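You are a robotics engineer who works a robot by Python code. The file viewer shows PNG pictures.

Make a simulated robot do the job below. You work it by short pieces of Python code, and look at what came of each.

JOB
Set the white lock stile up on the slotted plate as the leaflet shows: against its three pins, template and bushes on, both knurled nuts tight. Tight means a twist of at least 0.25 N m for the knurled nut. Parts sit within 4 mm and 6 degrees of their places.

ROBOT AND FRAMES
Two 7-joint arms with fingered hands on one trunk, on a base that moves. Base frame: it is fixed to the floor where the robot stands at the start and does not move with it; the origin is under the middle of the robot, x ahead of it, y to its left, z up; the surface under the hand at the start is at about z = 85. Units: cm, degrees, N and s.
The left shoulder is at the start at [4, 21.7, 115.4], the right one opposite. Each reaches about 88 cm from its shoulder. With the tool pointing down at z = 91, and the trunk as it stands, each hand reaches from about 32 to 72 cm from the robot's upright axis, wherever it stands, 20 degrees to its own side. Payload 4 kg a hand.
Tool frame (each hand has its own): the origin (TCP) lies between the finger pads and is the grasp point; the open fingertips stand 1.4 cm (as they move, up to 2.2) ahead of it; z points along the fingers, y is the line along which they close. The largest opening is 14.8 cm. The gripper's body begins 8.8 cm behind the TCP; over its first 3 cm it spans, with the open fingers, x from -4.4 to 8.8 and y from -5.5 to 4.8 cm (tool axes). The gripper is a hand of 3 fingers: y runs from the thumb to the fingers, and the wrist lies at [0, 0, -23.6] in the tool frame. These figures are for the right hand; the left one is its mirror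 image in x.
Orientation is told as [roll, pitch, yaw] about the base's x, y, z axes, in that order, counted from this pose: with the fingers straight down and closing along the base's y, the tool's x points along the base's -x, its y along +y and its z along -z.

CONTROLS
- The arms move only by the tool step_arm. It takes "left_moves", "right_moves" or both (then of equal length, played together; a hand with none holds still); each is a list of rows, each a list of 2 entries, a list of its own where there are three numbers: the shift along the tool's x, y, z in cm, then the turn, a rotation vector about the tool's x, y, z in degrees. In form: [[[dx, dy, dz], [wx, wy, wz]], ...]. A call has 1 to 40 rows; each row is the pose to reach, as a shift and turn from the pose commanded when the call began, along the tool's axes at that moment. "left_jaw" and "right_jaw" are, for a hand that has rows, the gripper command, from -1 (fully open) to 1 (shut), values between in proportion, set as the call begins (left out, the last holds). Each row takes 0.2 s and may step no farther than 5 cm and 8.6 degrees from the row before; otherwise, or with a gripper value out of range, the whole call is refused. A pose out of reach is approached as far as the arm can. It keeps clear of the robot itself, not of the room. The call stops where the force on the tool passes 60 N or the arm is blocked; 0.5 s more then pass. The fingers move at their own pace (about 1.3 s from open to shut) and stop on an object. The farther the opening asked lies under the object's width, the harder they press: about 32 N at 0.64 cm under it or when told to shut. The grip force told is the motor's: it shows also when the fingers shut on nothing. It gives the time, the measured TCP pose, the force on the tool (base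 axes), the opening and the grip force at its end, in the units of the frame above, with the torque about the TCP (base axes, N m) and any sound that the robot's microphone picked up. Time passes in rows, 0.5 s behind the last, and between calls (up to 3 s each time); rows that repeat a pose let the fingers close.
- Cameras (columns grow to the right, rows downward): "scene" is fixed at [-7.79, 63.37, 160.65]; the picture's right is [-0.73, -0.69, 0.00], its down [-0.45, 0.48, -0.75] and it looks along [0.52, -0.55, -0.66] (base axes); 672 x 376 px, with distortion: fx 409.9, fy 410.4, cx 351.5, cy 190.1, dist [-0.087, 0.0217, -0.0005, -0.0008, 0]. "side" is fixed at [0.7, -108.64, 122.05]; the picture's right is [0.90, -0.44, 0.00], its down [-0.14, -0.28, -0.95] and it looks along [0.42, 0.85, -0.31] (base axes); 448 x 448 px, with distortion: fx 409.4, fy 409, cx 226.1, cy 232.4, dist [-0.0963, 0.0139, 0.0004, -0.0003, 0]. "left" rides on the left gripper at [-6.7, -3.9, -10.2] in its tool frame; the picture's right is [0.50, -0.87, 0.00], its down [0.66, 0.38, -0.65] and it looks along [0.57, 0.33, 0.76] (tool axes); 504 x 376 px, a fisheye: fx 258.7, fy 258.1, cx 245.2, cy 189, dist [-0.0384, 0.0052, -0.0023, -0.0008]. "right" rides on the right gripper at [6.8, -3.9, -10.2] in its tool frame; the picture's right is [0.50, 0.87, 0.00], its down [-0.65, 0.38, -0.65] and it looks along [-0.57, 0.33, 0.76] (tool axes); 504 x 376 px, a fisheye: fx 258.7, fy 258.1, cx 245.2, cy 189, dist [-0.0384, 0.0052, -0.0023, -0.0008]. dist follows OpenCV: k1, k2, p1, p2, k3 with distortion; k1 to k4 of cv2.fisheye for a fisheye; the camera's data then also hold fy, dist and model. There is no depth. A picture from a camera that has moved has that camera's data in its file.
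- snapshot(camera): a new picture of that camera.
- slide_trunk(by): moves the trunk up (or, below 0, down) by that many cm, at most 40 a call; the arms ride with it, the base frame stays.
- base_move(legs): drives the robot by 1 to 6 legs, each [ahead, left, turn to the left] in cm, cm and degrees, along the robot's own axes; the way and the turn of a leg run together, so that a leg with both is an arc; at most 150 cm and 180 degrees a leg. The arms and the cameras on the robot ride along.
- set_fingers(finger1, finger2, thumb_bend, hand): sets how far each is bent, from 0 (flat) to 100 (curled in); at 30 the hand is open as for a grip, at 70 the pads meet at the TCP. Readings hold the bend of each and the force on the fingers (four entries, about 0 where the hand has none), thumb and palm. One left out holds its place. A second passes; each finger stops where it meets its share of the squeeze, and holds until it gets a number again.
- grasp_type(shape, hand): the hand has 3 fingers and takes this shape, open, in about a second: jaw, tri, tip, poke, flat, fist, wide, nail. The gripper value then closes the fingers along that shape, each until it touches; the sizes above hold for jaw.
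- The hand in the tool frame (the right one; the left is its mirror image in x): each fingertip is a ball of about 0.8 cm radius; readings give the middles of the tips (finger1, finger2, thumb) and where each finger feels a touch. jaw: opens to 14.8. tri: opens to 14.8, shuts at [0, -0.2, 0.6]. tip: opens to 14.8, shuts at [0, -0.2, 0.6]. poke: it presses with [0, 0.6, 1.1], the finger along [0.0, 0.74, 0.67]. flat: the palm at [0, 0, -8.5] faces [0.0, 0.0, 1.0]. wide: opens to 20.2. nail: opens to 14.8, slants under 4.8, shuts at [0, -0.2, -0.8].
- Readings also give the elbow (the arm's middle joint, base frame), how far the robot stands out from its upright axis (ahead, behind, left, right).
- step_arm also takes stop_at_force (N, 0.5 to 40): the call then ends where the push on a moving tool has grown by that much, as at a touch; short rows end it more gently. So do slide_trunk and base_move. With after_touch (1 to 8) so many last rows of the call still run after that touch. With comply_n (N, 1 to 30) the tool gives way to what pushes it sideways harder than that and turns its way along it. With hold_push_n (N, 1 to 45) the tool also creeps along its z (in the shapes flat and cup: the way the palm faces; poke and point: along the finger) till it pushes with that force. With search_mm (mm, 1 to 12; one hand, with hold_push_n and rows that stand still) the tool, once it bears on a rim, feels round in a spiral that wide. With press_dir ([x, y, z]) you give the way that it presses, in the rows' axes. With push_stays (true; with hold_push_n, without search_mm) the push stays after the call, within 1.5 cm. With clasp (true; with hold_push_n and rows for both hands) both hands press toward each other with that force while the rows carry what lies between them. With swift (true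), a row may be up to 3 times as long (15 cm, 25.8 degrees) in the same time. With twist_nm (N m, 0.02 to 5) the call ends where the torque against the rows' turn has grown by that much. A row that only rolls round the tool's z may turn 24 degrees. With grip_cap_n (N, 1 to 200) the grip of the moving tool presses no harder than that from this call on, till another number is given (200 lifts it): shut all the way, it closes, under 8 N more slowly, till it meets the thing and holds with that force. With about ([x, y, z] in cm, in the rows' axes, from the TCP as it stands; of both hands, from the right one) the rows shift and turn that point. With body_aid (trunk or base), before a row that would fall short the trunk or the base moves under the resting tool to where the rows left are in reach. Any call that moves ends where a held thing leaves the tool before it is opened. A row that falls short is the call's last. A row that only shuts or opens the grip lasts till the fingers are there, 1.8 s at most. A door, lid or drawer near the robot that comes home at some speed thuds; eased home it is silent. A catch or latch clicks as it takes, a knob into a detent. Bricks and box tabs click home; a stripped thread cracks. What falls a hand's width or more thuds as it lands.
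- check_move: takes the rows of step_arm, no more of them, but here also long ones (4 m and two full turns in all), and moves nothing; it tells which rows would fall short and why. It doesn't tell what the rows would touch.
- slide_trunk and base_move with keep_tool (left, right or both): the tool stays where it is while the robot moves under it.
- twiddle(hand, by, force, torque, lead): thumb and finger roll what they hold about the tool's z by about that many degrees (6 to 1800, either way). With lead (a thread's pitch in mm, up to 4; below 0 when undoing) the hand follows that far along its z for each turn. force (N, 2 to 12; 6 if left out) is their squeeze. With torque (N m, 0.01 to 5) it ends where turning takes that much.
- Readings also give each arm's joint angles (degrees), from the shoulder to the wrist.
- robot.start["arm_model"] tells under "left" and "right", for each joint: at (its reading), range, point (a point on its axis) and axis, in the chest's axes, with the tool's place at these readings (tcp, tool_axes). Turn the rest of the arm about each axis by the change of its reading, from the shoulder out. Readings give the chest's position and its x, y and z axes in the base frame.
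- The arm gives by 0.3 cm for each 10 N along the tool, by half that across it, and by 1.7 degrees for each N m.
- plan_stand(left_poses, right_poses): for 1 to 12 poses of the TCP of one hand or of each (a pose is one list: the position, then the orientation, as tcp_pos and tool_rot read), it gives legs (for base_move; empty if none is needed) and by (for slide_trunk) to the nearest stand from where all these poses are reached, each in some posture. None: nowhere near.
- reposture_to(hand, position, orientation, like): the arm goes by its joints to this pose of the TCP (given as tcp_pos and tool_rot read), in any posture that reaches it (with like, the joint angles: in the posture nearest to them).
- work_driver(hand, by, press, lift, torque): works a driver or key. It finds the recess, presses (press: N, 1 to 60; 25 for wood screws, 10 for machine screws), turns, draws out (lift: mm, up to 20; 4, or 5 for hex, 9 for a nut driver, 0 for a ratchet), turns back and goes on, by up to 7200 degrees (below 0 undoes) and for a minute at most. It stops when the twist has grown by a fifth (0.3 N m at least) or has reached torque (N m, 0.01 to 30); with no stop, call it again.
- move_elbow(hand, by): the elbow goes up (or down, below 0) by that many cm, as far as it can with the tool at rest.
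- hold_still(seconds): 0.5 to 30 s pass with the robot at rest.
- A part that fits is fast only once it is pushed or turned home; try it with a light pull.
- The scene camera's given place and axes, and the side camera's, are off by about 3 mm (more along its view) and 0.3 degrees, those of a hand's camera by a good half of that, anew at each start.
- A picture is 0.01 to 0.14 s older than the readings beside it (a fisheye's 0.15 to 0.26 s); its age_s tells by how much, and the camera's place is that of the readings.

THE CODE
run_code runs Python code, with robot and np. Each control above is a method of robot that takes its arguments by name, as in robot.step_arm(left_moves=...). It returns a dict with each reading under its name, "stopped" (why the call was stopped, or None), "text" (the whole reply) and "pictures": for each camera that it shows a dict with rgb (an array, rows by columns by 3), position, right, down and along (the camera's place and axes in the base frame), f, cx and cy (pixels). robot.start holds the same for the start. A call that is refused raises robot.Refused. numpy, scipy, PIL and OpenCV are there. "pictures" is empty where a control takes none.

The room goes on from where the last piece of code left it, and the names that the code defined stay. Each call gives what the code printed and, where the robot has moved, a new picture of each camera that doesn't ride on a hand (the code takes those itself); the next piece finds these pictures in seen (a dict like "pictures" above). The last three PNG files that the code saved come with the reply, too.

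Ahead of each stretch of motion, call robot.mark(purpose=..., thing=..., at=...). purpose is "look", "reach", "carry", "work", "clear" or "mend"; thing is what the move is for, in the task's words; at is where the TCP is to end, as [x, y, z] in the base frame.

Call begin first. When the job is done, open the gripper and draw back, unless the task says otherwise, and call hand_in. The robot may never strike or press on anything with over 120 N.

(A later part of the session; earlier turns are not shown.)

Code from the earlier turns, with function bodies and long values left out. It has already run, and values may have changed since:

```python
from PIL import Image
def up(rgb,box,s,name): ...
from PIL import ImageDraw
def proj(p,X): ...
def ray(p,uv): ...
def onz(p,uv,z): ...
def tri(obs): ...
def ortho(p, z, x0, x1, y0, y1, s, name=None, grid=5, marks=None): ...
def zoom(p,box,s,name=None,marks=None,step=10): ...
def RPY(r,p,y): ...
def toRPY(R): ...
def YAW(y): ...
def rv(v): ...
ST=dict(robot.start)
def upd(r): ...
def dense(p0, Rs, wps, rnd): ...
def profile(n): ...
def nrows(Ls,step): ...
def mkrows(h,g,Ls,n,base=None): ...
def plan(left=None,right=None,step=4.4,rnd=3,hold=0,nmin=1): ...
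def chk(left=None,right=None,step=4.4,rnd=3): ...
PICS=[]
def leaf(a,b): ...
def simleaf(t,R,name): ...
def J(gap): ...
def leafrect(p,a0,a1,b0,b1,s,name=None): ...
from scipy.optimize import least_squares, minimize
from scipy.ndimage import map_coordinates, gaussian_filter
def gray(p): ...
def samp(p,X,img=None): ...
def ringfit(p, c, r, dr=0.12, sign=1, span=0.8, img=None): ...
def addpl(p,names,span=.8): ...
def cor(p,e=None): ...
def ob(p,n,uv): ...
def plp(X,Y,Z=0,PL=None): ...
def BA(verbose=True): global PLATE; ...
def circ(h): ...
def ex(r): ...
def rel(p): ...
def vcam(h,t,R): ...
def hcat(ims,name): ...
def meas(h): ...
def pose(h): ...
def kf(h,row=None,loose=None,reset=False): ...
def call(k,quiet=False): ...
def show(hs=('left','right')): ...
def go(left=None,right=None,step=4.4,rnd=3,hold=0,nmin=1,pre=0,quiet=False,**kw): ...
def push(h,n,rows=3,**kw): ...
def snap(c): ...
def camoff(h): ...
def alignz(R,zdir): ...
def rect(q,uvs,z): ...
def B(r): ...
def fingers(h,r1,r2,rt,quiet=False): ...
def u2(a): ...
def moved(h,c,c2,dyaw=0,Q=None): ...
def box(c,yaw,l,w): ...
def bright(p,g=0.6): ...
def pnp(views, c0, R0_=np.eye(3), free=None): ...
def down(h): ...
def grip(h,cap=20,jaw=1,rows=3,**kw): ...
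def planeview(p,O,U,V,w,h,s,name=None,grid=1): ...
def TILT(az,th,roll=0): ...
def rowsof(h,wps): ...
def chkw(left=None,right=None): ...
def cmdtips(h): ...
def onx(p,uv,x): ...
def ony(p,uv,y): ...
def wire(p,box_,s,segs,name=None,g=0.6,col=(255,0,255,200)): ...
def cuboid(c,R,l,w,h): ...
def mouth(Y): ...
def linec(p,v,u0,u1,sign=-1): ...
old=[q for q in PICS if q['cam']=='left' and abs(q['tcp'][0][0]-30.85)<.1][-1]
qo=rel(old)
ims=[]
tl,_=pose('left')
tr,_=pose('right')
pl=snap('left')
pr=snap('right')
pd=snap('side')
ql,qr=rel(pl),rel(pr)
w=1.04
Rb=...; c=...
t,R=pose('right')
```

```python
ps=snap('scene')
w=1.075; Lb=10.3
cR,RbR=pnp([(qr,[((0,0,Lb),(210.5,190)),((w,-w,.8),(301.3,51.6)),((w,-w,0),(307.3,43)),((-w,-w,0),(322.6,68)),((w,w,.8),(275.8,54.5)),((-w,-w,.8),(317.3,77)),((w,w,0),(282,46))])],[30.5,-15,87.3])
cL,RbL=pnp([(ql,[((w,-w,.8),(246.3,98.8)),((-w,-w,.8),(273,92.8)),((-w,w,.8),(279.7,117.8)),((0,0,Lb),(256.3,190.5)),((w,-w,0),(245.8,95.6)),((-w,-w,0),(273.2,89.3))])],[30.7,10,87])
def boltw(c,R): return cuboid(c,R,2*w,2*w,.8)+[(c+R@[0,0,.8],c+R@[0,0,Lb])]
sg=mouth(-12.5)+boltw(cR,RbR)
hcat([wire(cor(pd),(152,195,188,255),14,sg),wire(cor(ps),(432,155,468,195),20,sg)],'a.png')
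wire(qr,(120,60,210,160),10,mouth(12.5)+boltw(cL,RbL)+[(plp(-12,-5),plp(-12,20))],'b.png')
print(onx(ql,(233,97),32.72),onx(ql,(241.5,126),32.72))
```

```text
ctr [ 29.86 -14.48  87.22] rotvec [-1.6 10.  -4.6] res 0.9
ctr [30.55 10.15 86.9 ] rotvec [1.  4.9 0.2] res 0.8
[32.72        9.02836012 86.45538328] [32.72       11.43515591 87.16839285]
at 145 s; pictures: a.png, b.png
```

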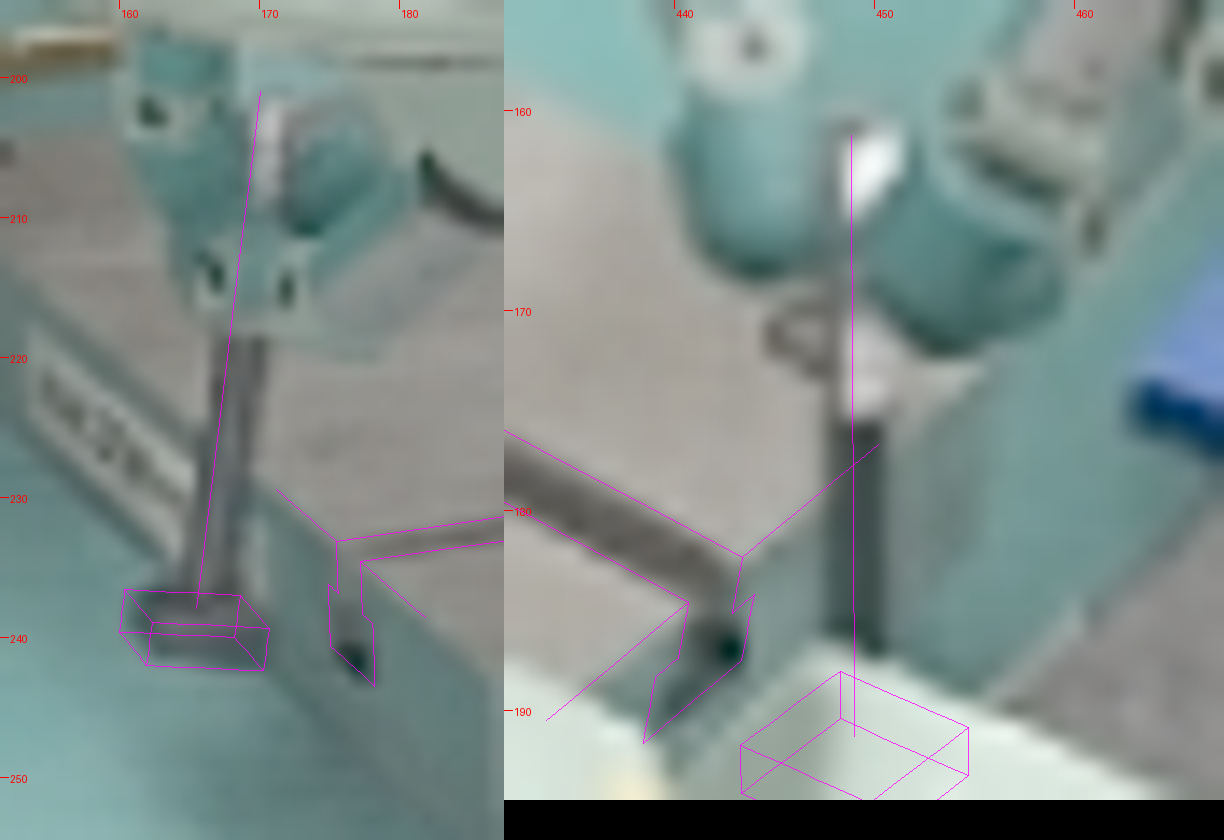

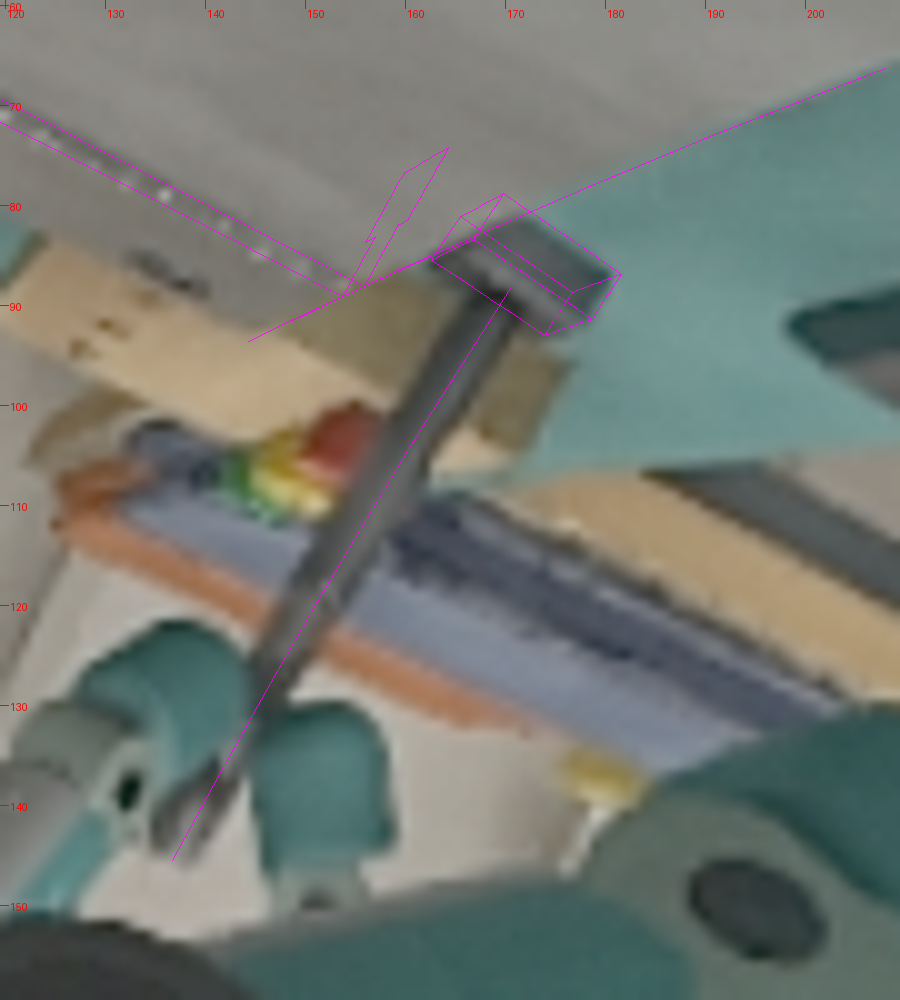

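```python
a=moved('right',[29.99,-14.68,87.32],[31.3,-14.98,86.72],Q=rv([-1.4,10.1,-4.6]).T)
b=moved('left',[30.55,10.15,86.9],[31.3,10.14,86.7],Q=rv([1,4.9,.2]).T)
go(left=[b],right=[a],step=1.8,hold=1)
pl=snap('left'); pr=snap('right'); pd=snap('side'); ps=snap('scene'); ql,qr=rel(pl),rel(pr)
def mouth(Y):
    pts=[(-4,0),(-.6,0),(-.6,-1.2),(-1.18,-1.2),(-1.18,-2.3),(1.18,-2.3),(1.18,-1.2),(.6,-1.2),(.6,0),(4,0)]
    W=[plp(-12,Y+a,b) for a,b in pts]; return list(zip(W[:-1],W[1:]))+[(plp(-12,Y+a),plp(-1.4,Y+a)) for a in(-.6,.6)]
sg=mouth(-12.5)+boltw(np.array([31.3,-14.96,86.72]),np.eye(3)); sl=mouth(12.5)+boltw(np.array([31.3,10.04,86.7]),np.eye(3))
hcat([wire(cor(pd),(155,195,188,255),14,sg),wire(cor(ps),(432,155,468,195),20,sg)],'a.png')
hcat([wire(ql,(215,75,290,205),7,sl),wire(qr,(200,10,330,205),5,sg)],'b.png')
```

```text
left_touch [[-0.12, 0.05, 0.54], [0.16, 0.17, 0.55], [0.01, -1.04, 0.59]]
   right_touch [None, None, [-0.07, -1.4, 0.48]]
left est [31.82 10.07 95.78] [  4.5  -2.1 -76.5] pos [31.94, 10.08, 95.79] F [-0.4, 0.4, -1.1] T [0.01, 0.01, -0.01] gap 0.74 grip 11.8
   tips [[-0.56, 0.24, 0.64], [0.67, 0.27, 0.65], [-0.02, -1.6, 0.54]] ff [13.4, 9.6, 0.1, 0.0, 12.4, 0.0] q [115.5, 28.2, -108.9, 141.4, -109.3, 82.4, -80.5] elb [34.78, 36.35, 128.68]
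right est [ 30.94 -16.05  95.2 ] [-16.6 -49.9 125.8] pos [30.9, -16.05, 95.16] F [0.2, 0.6, -1.5] T [0.0, 0.02, 0.01] gap 1.05 grip 12.2
   tips [[0.3, 0.27, 0.44], [-0.75, 0.11, 0.64], [-0.04, -1.75, 0.49]] ff [0.0, 0.0, 0.0, 0.0, 10.9, 0.1] q [83.4, 72.4, -94.0, 129.4, -68.9, 61.6, -5.8] elb [17.95, -55.34, 113.5]
at 147 s; pictures: scene, side, a.png, b.png
```

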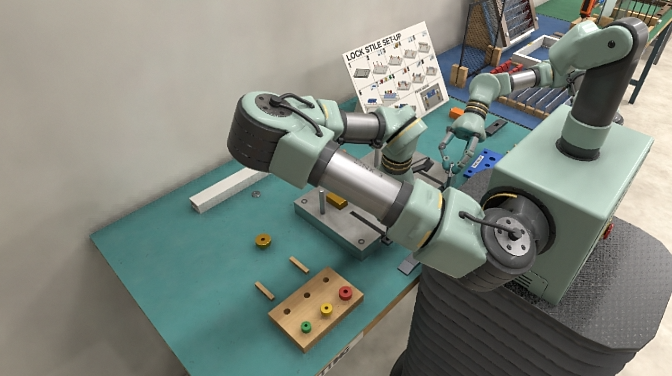

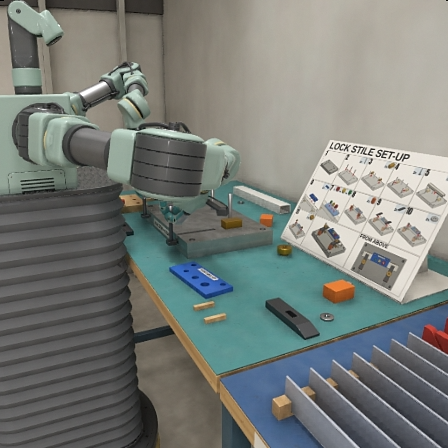

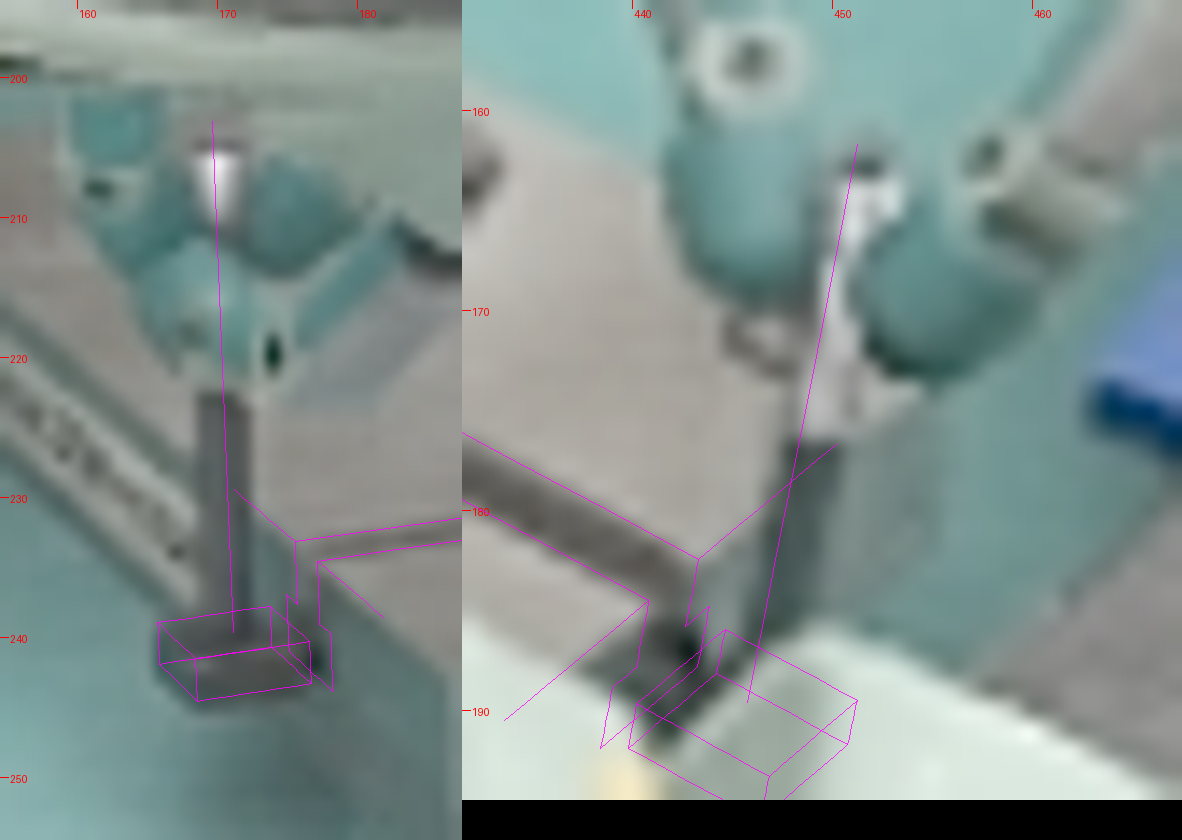

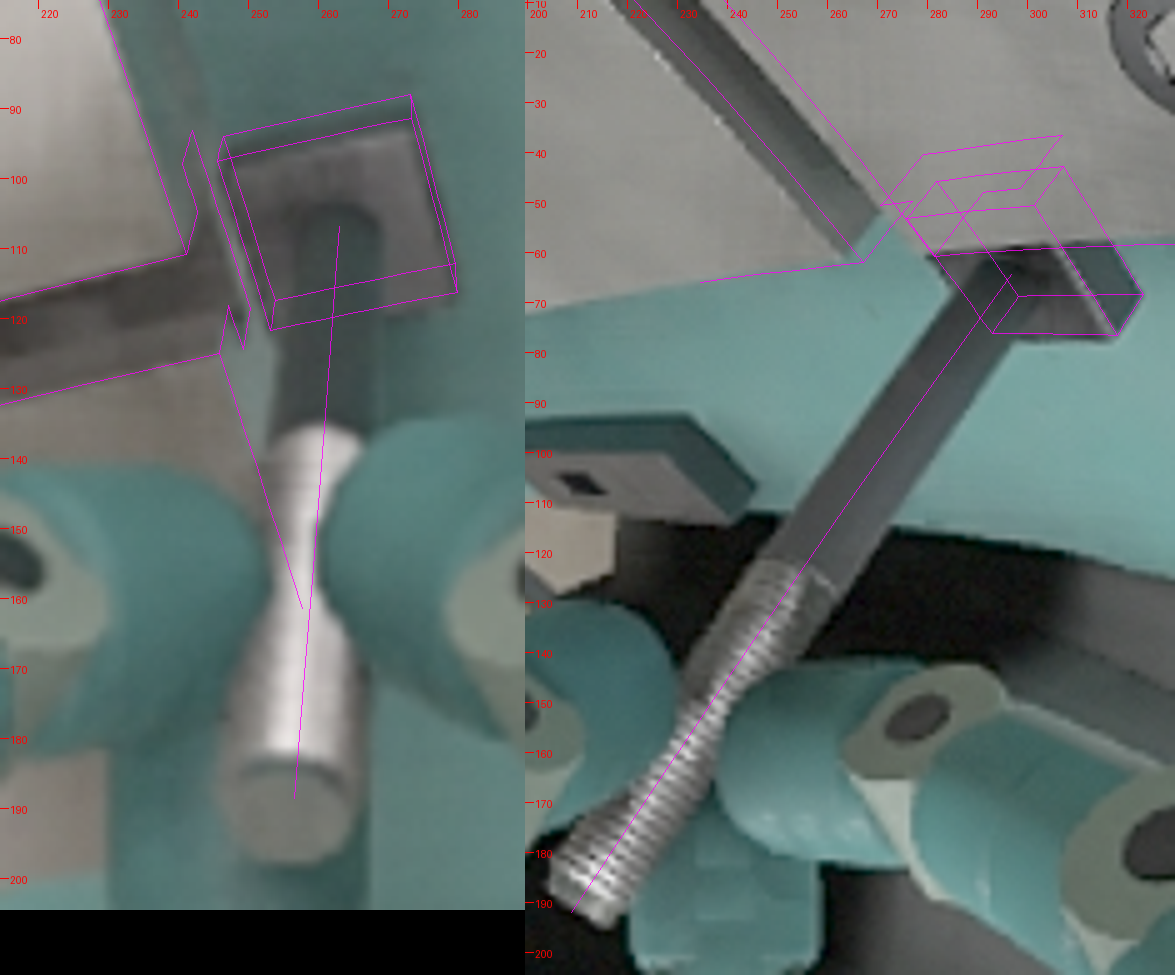

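```python
tl,_=pose('left'); tr,_=pose('right')
dl=np.array([0,-.08,0]); dr=np.array([.1,.22,0])
go(left=[(tl+dl,None),(tl+dl+[1.2,0,0],None)],right=[(tr+dr,None),(tr+dr+[1.2,0,0],None)],step=.25,rnd=.02,hold=2)
pl=snap('left'); pr=snap('right'); pd=snap('side'); ql,qr=rel(pl),rel(pr)
sg=mouth(-12.5)+boltw(np.array([32.5,-14.96,86.72]),np.eye(3)); sl=mouth(12.5)+boltw(np.array([32.5,10.04,86.7]),np.eye(3))
hcat([wire(ql,(225,75,300,205),6,sl),wire(qr,(200,10,330,205),4,sg),wire(cor(pd),(160,195,188,255),12,sg)],'b.png')
```

```text
left_mean force [-1.15, -0.32, -0.69]
   left_touch [[-0.08, -0.01, 0.53], [0.27, 0.09, 0.51], [0.02, -1.02, 0.58]]
   right_mean force [-0.49, -0.73, -0.71]
   right_touch [None, None, [-0.2, -1.28, 0.52]]
left est [33.08 10.01 95.77] [  4.6  -2.2 -76.5] pos [33.24, 10.08, 95.76] F [-0.8, -0.3, -0.9] T [-0.01, 0.08, 0.03] gap 0.74 grip 12.3
   tips [[-0.56, 0.24, 0.64], [0.58, 0.41, 0.62], [-0.02, -1.6, 0.54]] ff [13.5, 9.5, 0.0, 0.0, 14.5, 0.0] q [115.4, 28.5, -109.6, 139.3, -109.3, 82.3, -82.9] elb [34.52, 36.43, 128.83]
right est [ 32.23 -15.83  95.16] [-16.6 -49.9 125.8] pos [32.21, -15.84, 95.06] F [-0.7, -0.7, 0.2] T [-0.01, 0.03, -0.01] gap 1.05 grip 12.0
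   tips [[0.14, 0.36, 0.43], [-0.8, 0.11, 0.59], [-0.04, -1.75, 0.49]] ff [0.0, 0.0, 0.0, 0.0, 11.4, 0.0] q [83.2, 70.6, -93.5, 126.7, -68.4, 62.5, -6.7] elb [18.72, -55.21, 113.35]
at 149 s; pictures: scene, side, b.png
```

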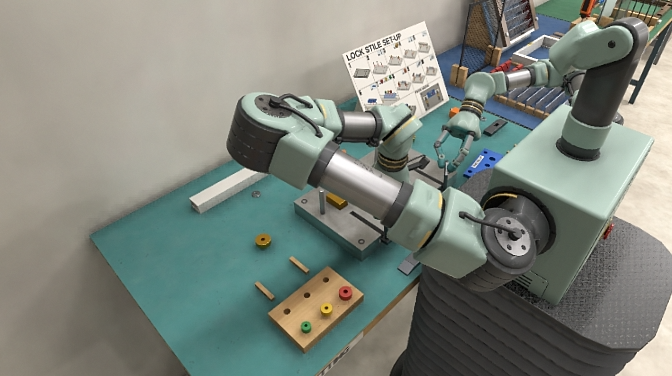

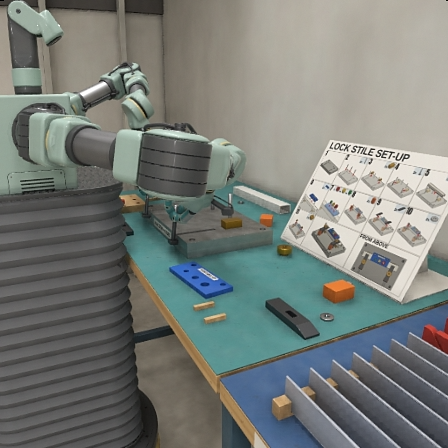

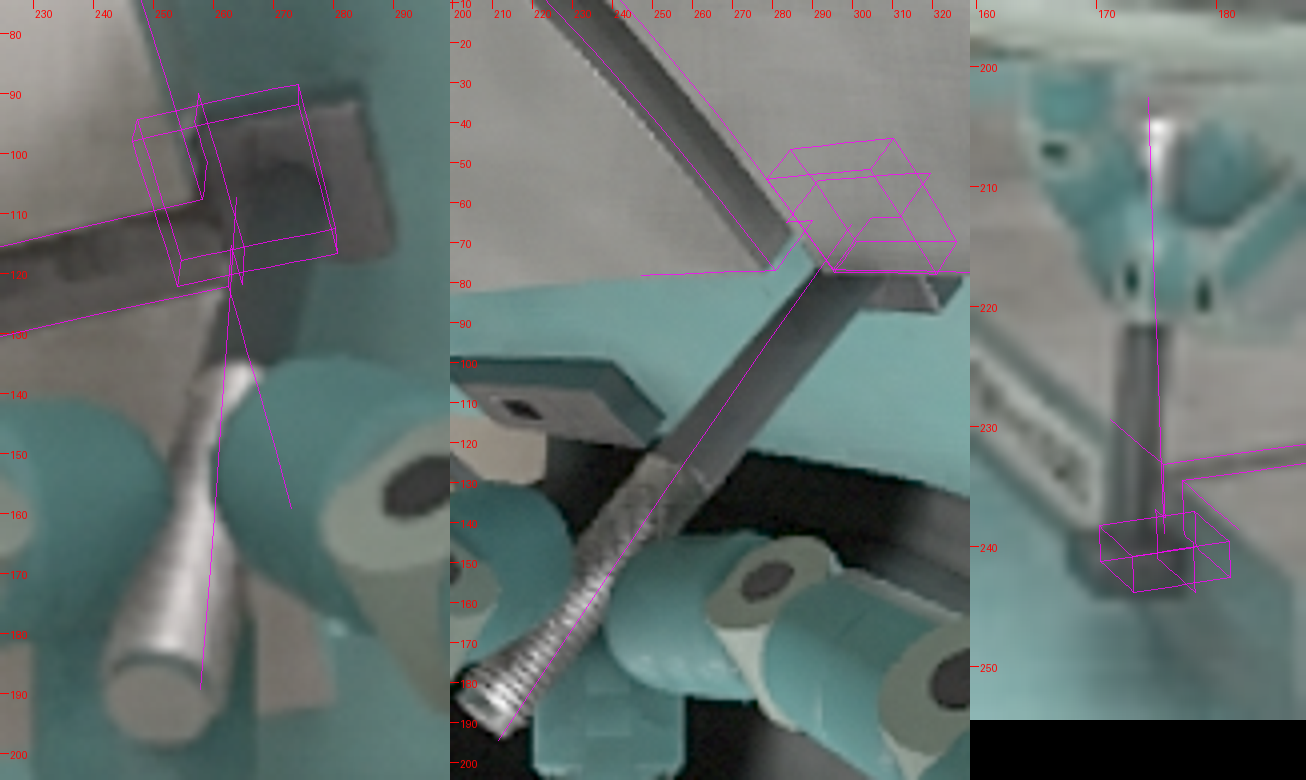

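```python
LP=[q for q in PICS if q['cam']=='left' and q['tcp'][0][0]<34 and q['tcp'][0][1]<12]
for q in LP: print(q['id'],q['tcp'][0].round(2),rel(q)['position'].round(2))
def stretch(im,lo=2,hi=98):
    a=np.array(im).astype(float); l,h=np.percentile(a,lo),np.percentile(a,hi); return Image.fromarray(np.clip((a-l)/(h-l)*255,0,255).astype(np.uint8))
ims=[stretch(ortho(bright(rel(q)),87.5,29,34.5,7.6,12.6,95,grid=0)) for q in (LP[0],LP[-3],LP[-2])]
for im in ims:
    d=ImageDraw.Draw(im)
    for y in range(8,13): d.line([((12.6-y)*95,0),((12.6-y)*95,12)],fill='red'); d.text(((12.6-y)*95+2,12),str(y),fill='red')
    for x in range(30,35): d.line([(0,(34.5-x)*95),(12,(34.5-x)*95)],fill='red'); d.text((14,(34.5-x)*95),str(x),fill='red')
hcat(ims,'a.png')
lf=[q for q in PICS if q['cam']=='right' and q['tcp'][0][0]>58 and q['tcp'][0][1]<-50]
hcat([leafrect(lf[0],17,21,0.3,3.8,170),leafrect(lf[0],11,15,2,5.5,170)],'b.png')
```

```text
93 [30.85 10.08 95.92] [ 28.8    2.41 106.13]
103 [31.8   9.91 95.89] [ 29.7    2.28 106.11]
107 [31.82 10.07 95.78] [ 28.83   2.61 105.91]
111 [33.08 10.01 95.77] [ 30.08   2.56 105.9 ]
at 149 s; pictures: a.png, b.png
```

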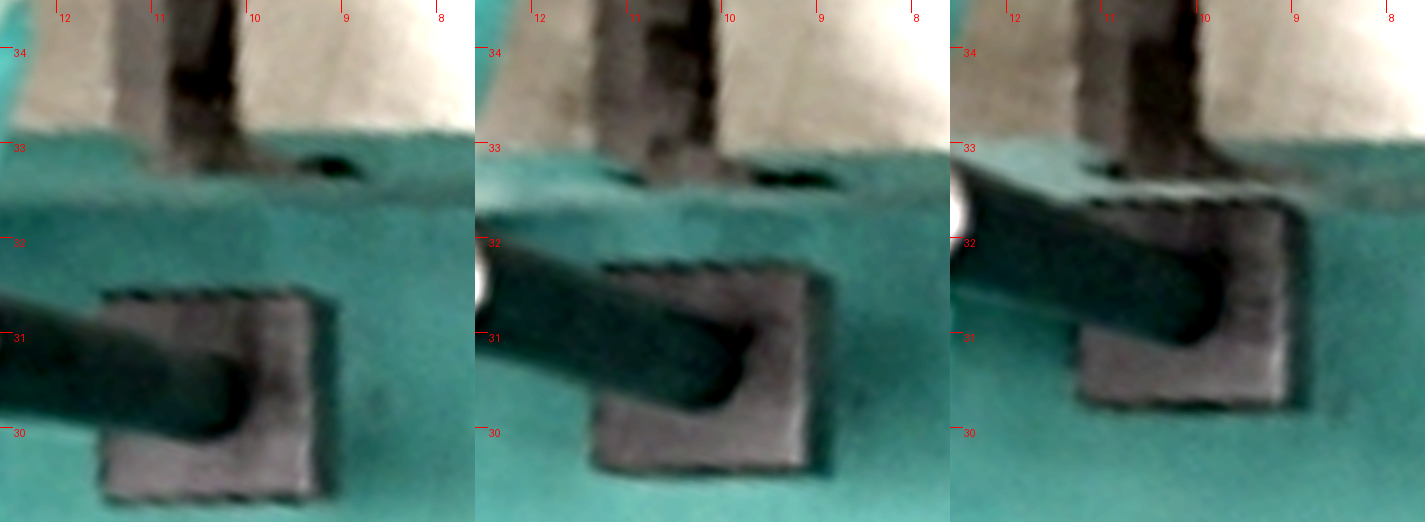

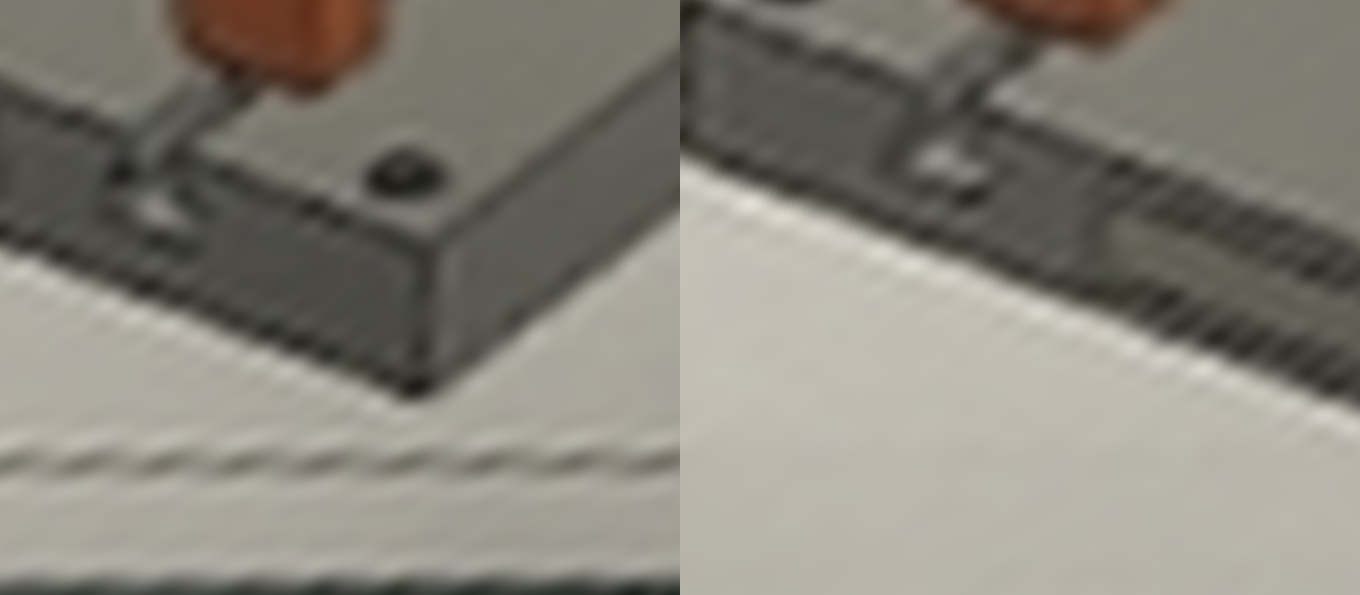

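```python
HC=np.array([31.65,10.1,86.7])
a=moved('left',HC,HC+[.35,.45,-.25],7)
go(left=[a],step=1.0,hold=3)
F0=ST['left_mean force']
p1=snap('left')
t,R=pose('left')
go(left=[(t+[0,0,.55],None)],step=.08,stop_at_force=1.5,hold=3)
p2=snap('left')
sl=mouth(12.5)
hcat([wire(rel(q),(235,75,305,135),9,sl) for q in(p1,p2)],'a.png')
```

```text
left_mean force [-1.08, -1.37, -2.75]
   left_touch [[-0.07, 0.0, 0.67], [0.2, 0.11, 0.48], [-0.04, -0.99, 0.59]]
   right_mean force [-1.22, -0.45, -0.79]
   right_touch [None, None, [-0.17, -1.33, 0.51]]
left est [33.45 10.64 95.56] [  4.5  -2.2 -69.6] pos [33.5, 10.66, 95.65] F [-1.7, -2.6, -2.4] T [0.0, 0.05, -0.01] gap 0.69 grip 11.6
   tips [[-0.56, 0.24, 0.64], [0.6, 0.33, 0.6], [-0.02, -1.6, 0.54]] ff [12.7, 9.0, 0.1, 0.0, 13.2, 0.1] q [114.7, 29.4, -109.7, 138.9, -110.0, 83.3, -77.6] elb [34.74, 37.06, 128.48]
STOPPED stopped in row 4 (left hand): the force on the tool changed by as much as was asked; the commanded pose now li
   left_touch [[-0.1, 0.04, 0.57], [0.19, -0.05, 0.57], [0.03, -1.03, 0.64]]
   right_touch [None, None, [-0.15, -1.29, 0.53]]
left est [33.46 10.62 95.54] [  4.5  -2.3 -69.6] pos [33.49, 10.55, 95.54] F [-0.6, -2.4, -1.2] T [-0.02, -0.02, -0.01] gap 0.68 grip 12.5
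   tips [[-0.56, 0.24, 0.64], [0.6, 0.33, 0.6], [-0.02, -1.6, 0.54]] ff [12.4, 9.0, 0.1, 0.0, 12.5, 0.1] q [114.7, 29.4, -109.7, 139.1, -110.1, 83.3, -77.4] elb [34.74, 37.06, 128.48]
at 152 s; pictures: scene, side, a.png
```

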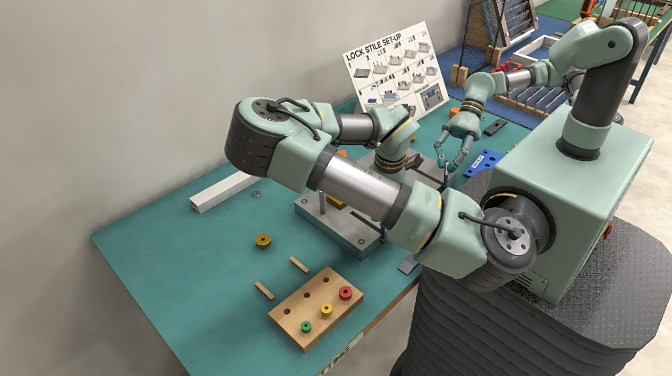

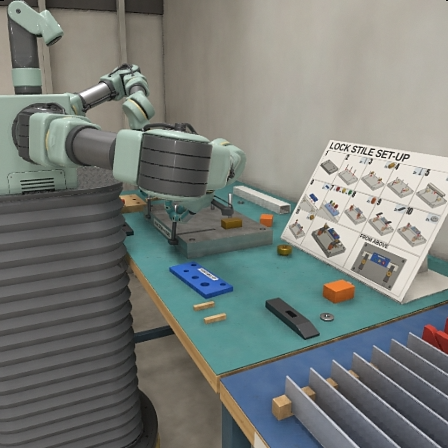

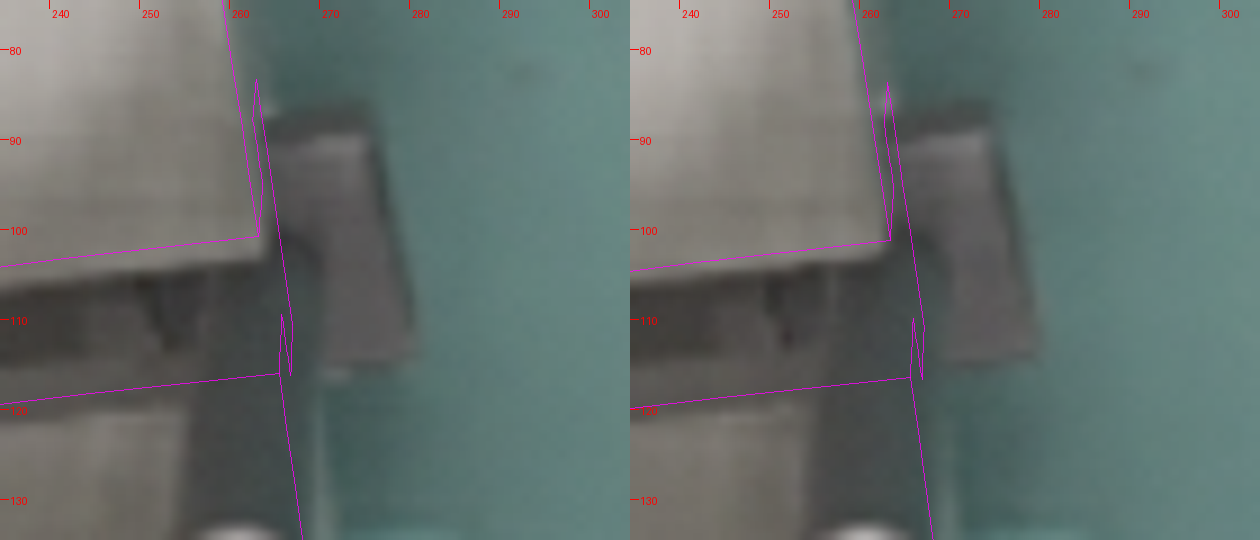

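```python
a=moved('left',[32.8,10.55,86.45],[33.3,10.13,86.36],-7)
HR=np.array([31.65,-14.96,86.7])
b=moved('right',HR,HR+[.3,.3,-.33],5)
go(left=[a],right=[b],step=.8,hold=3)
p1=snap('left'); p2=snap('right'); pd=snap('side')
hcat([wire(rel(p1),(225,75,305,205),6,sl),wire(rel(p2),(200,10,330,205),4,mouth(-12.5)),wire(cor(pd),(160,195,188,255),12,mouth(-12.5))],'a.png')
```

```text
left_mean force [0.06, 0.09, -1.06]
   left_touch [[-0.12, 0.01, 0.58], [0.19, -0.03, 0.61], [0.01, -1.05, 0.62]]
   right_mean force [-0.59, -0.1, -0.71]
   right_touch [None, None, [-0.2, -1.27, 0.49]]
left est [33.96 10.1  95.47] [  4.6  -2.2 -76.5] pos [33.96, 10.06, 95.49] F [-0.3, 0.0, -0.5] T [-0.02, -0.01, 0.04] gap 0.67 grip 12.4
   tips [[-0.56, 0.24, 0.64], [0.6, 0.33, 0.6], [-0.02, -1.6, 0.54]] ff [12.3, 9.7, 0.0, 0.0, 11.7, 0.0] q [115.0, 28.6, -110.2, 137.7, -109.4, 82.4, -84.6] elb [34.88, 36.62, 128.7]
right est [ 32.57 -15.52  94.83] [-16.6 -49.9 130.7] pos [32.49, -15.64, 94.83] F [-1.7, -0.9, -0.7] T [-0.01, 0.06, 0.0] gap 1.05 grip 12.2
   tips [[0.14, 0.36, 0.43], [-0.8, 0.11, 0.59], [-0.04, -1.75, 0.49]] ff [0.0, 0.1, 0.0, 0.0, 11.5, 0.0] q [83.1, 67.5, -93.4, 123.3, -67.6, 67.1, -12.7] elb [20.69, -54.16, 113.28]
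at 154 s; pictures: scene, side, a.png
```

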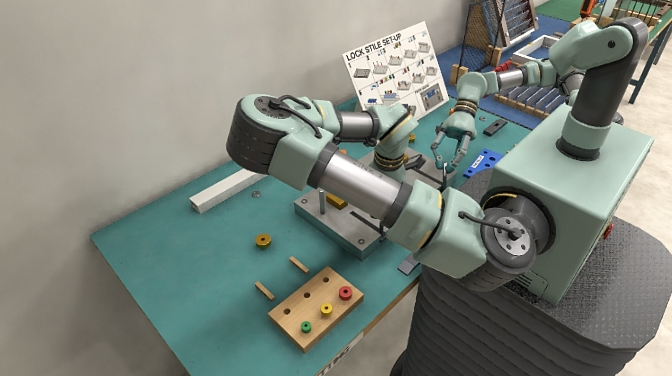

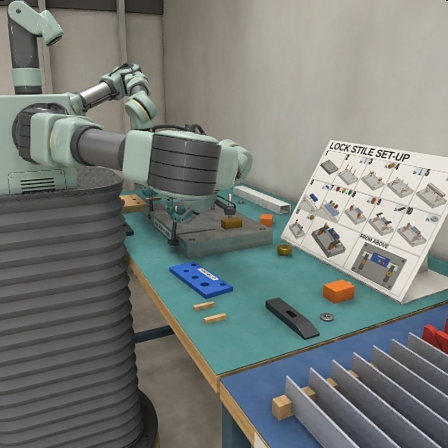

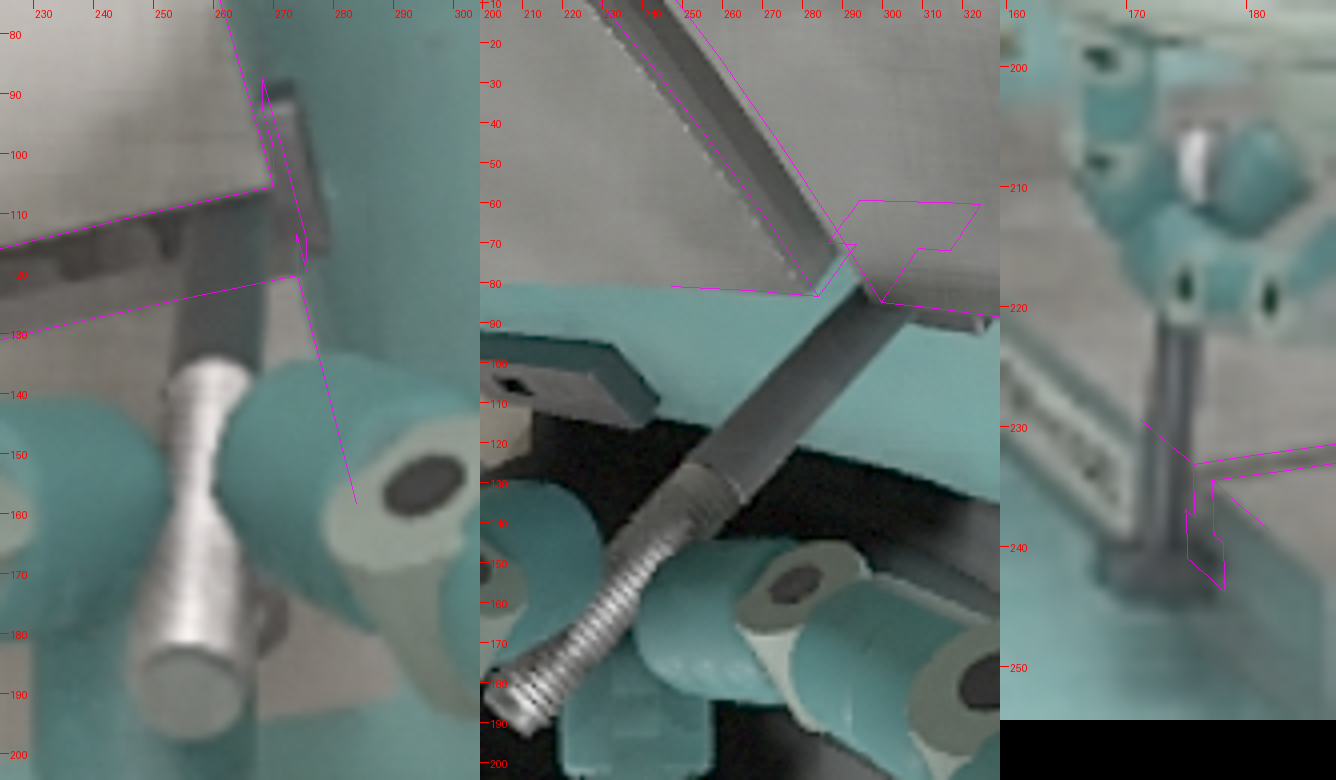

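```python
def edgepts(q,pts,tans,rng=4,minq=3):
    G=gaussian_filter(gray(q),0.7); U=proj(q,pts); T=proj(q,pts+.05*tans)-U
    T/=np.linalg.norm(T,axis=1,keepdims=True)+1e-9; N=np.c_[-T[:,1],T[:,0]]
    s=np.arange(-rng,rng+.01,.2); out=[]
    for i in range(len(pts)):
        if not(3<U[i,0]<q['rgb'].shape[1]-3 and 3<U[i,1]<q['rgb'].shape[0]-3): continue
        W=U[i]+s[:,None,None]*N[i]+np.array([-1,0,1])[None,:,None]*T[i]
        g=map_coordinates(G,[W[...,1],W[...,0]],order=3,mode='nearest').mean(1); d=np.abs(np.gradient(g,.2)); k=d.argmax()
        if 0<k<len(s)-1 and d[k]>minq: out.append((i,U[i]+s[k]*N[i],N[i]))
    return out
def samples(segs,ds=.4):
    P_,T_=[],[]
    for a,b in segs:
        a,b=np.array(a,float),np.array(b,float); L_=np.linalg.norm(b-a); n=max(int(L_/ds),2)
        for u in(np.arange(n)+.5)/n: P_.append(a+(b-a)*u); T_.append((b-a)/L_)
    return np.array(P_),np.array(T_)
def ring(c,r,n=16):
    W=[np.array(c)+r*u2(a) for a in np.linspace(0,360,n+1)]; return list(zip(W[:-1],W[1:]))
def refine(q,segs,rng=4,sp=.25,sr=.25,ds=.4):
    pts,tans=samples(segs,ds); e=np.zeros(6)
    for it in range(4):
        E=edgepts(cor(q,e),pts,tans,rng if it==0 else 2)
        I=[x[0] for x in E]; W=np.array([x[1] for x in E]); N=np.array([x[2] for x in E])
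        f=lambda x:np.r_[((proj(cor(q,x),pts[I])-W)*N).sum(1)/.8,x[:3]/sp,x[3:]/sr]
        s=least_squares(f,e,loss='cauchy'); e=s.x
    q2=cor(q,e); print('refine n',len(I),'med',np.median(np.abs(s.fun[:-6]*.8)).round(2),'dpos',(q2['position']-q['position']).round(2),'drot',e[3:].round(2)); return q2
qr=rel(p2)
sg=[(plp(-12,-19.5),plp(-12,-15)),(plp(-12,-11.5),plp(-12,8)),(plp(-11.8,-11.9),plp(-6,-11.9)),(plp(-11,-13.1),plp(-6,-13.1)),(plp(-11.8,-20),plp(-8,-20))]+ring(plp(-10,-18),.8)
q2=refine(qr,sg)
wire(q2,(150,0,420,210),5,sg+mouth(-12.5),'a.png')
for x in(30.45,30.55,30.65): print(onx(q2,(323,92.3),x))
```

```text
refine n 103 med 0.2 dpos [-0.09 -0.07 -0.16] drot [-0.1  -0.06 -0.16]
[ 30.45       -15.49360644  87.16722121]
[ 30.55       -15.57872133  87.25195201]
[ 30.65       -15.66383622  87.3366828 ]
at 154 s; pictures: a.png
```

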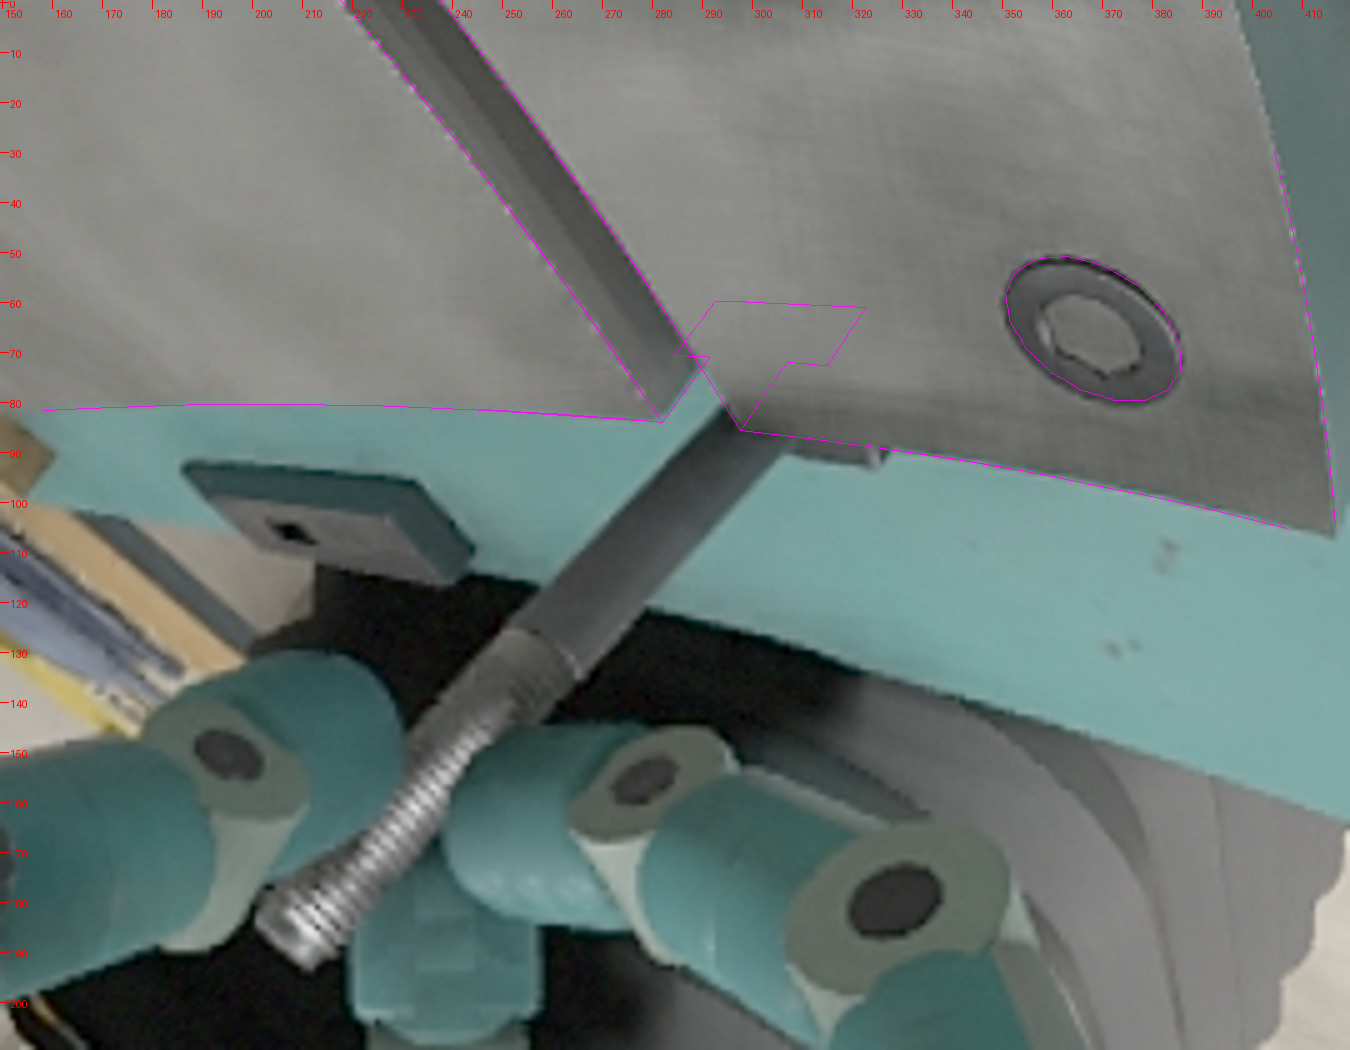

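```python
wire(q2,(60,40,170,150),9,mouth(12.5)+[([33.3,10.04,86.4+.8],[33.3,10.04,86.4+10.2])],'a.png')
# the right bolt, as fitted before it touched: top of the bolt in the tool frame
t,R=pose('right')
d=ray(q2,(209.3,188.7))
for dist in(11.6,12,12.4,12.8): X=q2['position']+d*dist; print(X.round(2), (R.T@(X-q2['position']+qr['position']-t)).round(2), np.linalg.norm(X-np.array([31.7,-14.55,87.28])).round(2))
print(tri([(q2,(209.3,188.7)),(cor(pd),(175.8,204.6))]))
```

```text
[ 34.15 -16.04  96.4 ] [-0.41 -1.56 -1.84] 9.56
[ 33.9  -15.73  96.4 ] [-0.66 -1.48 -1.54] 9.45
[ 33.64 -15.42  96.39] [-0.92 -1.4  -1.24] 9.35
[ 33.38 -15.11  96.38] [-1.17 -1.32 -0.94] 9.27
(array([ 32.97, -14.61,  96.37]), [array([-0.,  0.]), array([-0. ,  0.1])])
at 154 s; pictures: a.png
```

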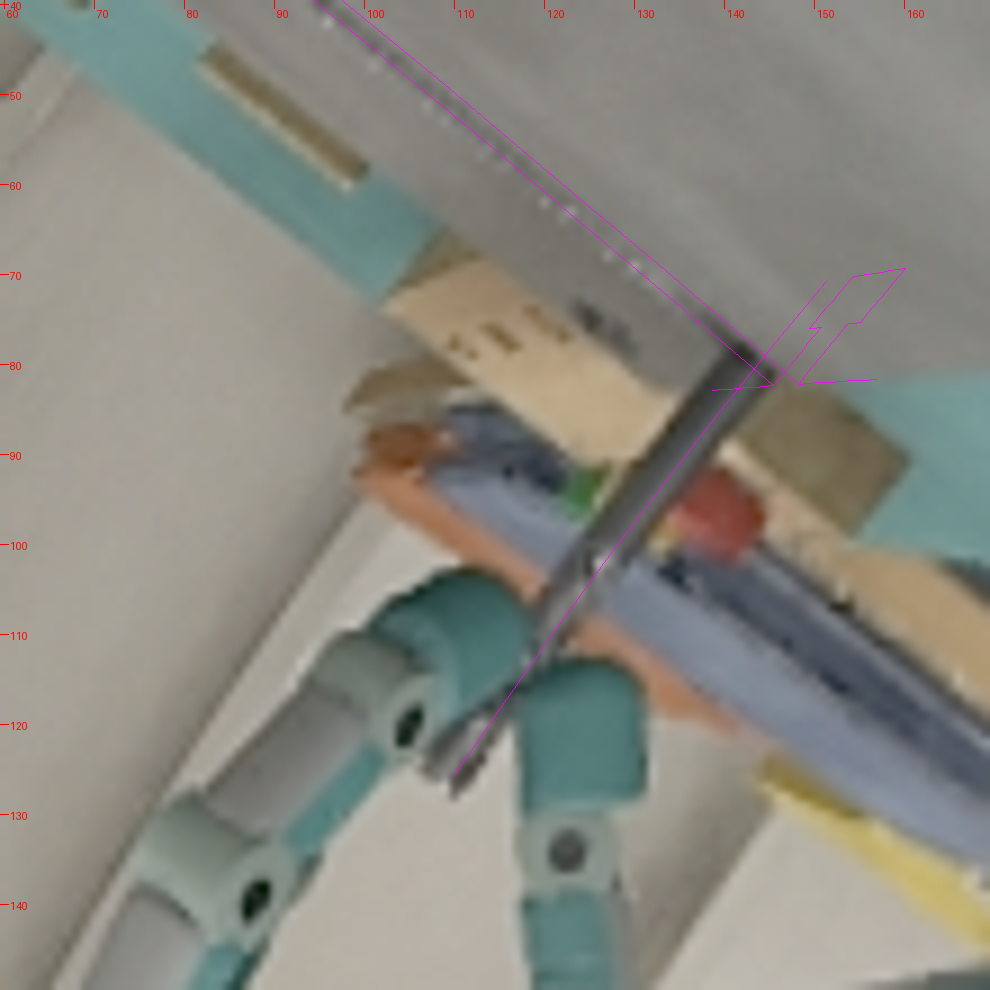

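```python
HR=np.array([31.7,-14.55,86.45])
a=moved('right',HR,HR+[0,0,.2]); b=moved('right',HR,HR+[.1,-.58,.2],-3); c=moved('right',HR,HR+[.3,-.42,.2],-5)
t,R=pose('left')
robot.mark(purpose='work',thing='T-bolts',at=(t+[9.5,0,0]).tolist())
go(left=[(t+[4,0,0],None)],right=[a,b,c],step=.4,rnd=.02,hold=3)
p1=snap('left'); p2=snap('right'); pd=snap('side')
hcat([wire(rel(p1),(205,75,305,205),6,sl),wire(rel(p2),(200,10,330,205),4,mouth(-12.5)),wire(cor(pd),(160,195,188,255),12,mouth(-12.5))],'a.png')
```

```text
left_mean force [-17.37, -0.85, 4.86]
   left_touch [None, None, [0.05, -1.59, 0.73]]
   right_mean force [-1.21, 0.01, -0.72]
   right_touch [None, None, [-0.16, -1.36, 0.49]]
left est [37.8  10.11 95.49] [  4.3  -2.  -76.6] pos [37.1, 10.12, 95.69] F [-17.5, 0.2, 5.4] T [0.0, 0.19, -0.04] gap 0.88 grip 11.4
   tips [[-0.47, -0.21, 0.38], [0.63, -0.07, 0.34], [-0.01, -2.2, 0.68]] ff [0.0, 0.0, 0.1, 0.0, 20.2, 0.0] q [114.5, 29.2, -111.6, 130.0, -106.7, 82.0, -93.8] elb [34.66, 36.95, 128.43]
right est [ 32.8  -16.03  95.  ] [-16.6 -50.  125.8] pos [32.84, -16.06, 94.94] F [-1.6, 0.7, 0.6] T [0.0, 0.07, 0.0] gap 1.05 grip 11.8
   tips [[0.14, 0.36, 0.43], [-0.8, 0.11, 0.59], [-0.04, -1.75, 0.49]] ff [0.0, 0.0, 0.1, 0.0, 11.8, 0.0] q [82.6, 69.5, -93.0, 124.5, -68.0, 63.6, -8.2] elb [19.68, -54.65, 113.05]
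at 158 s; pictures: scene, side, a.png
```

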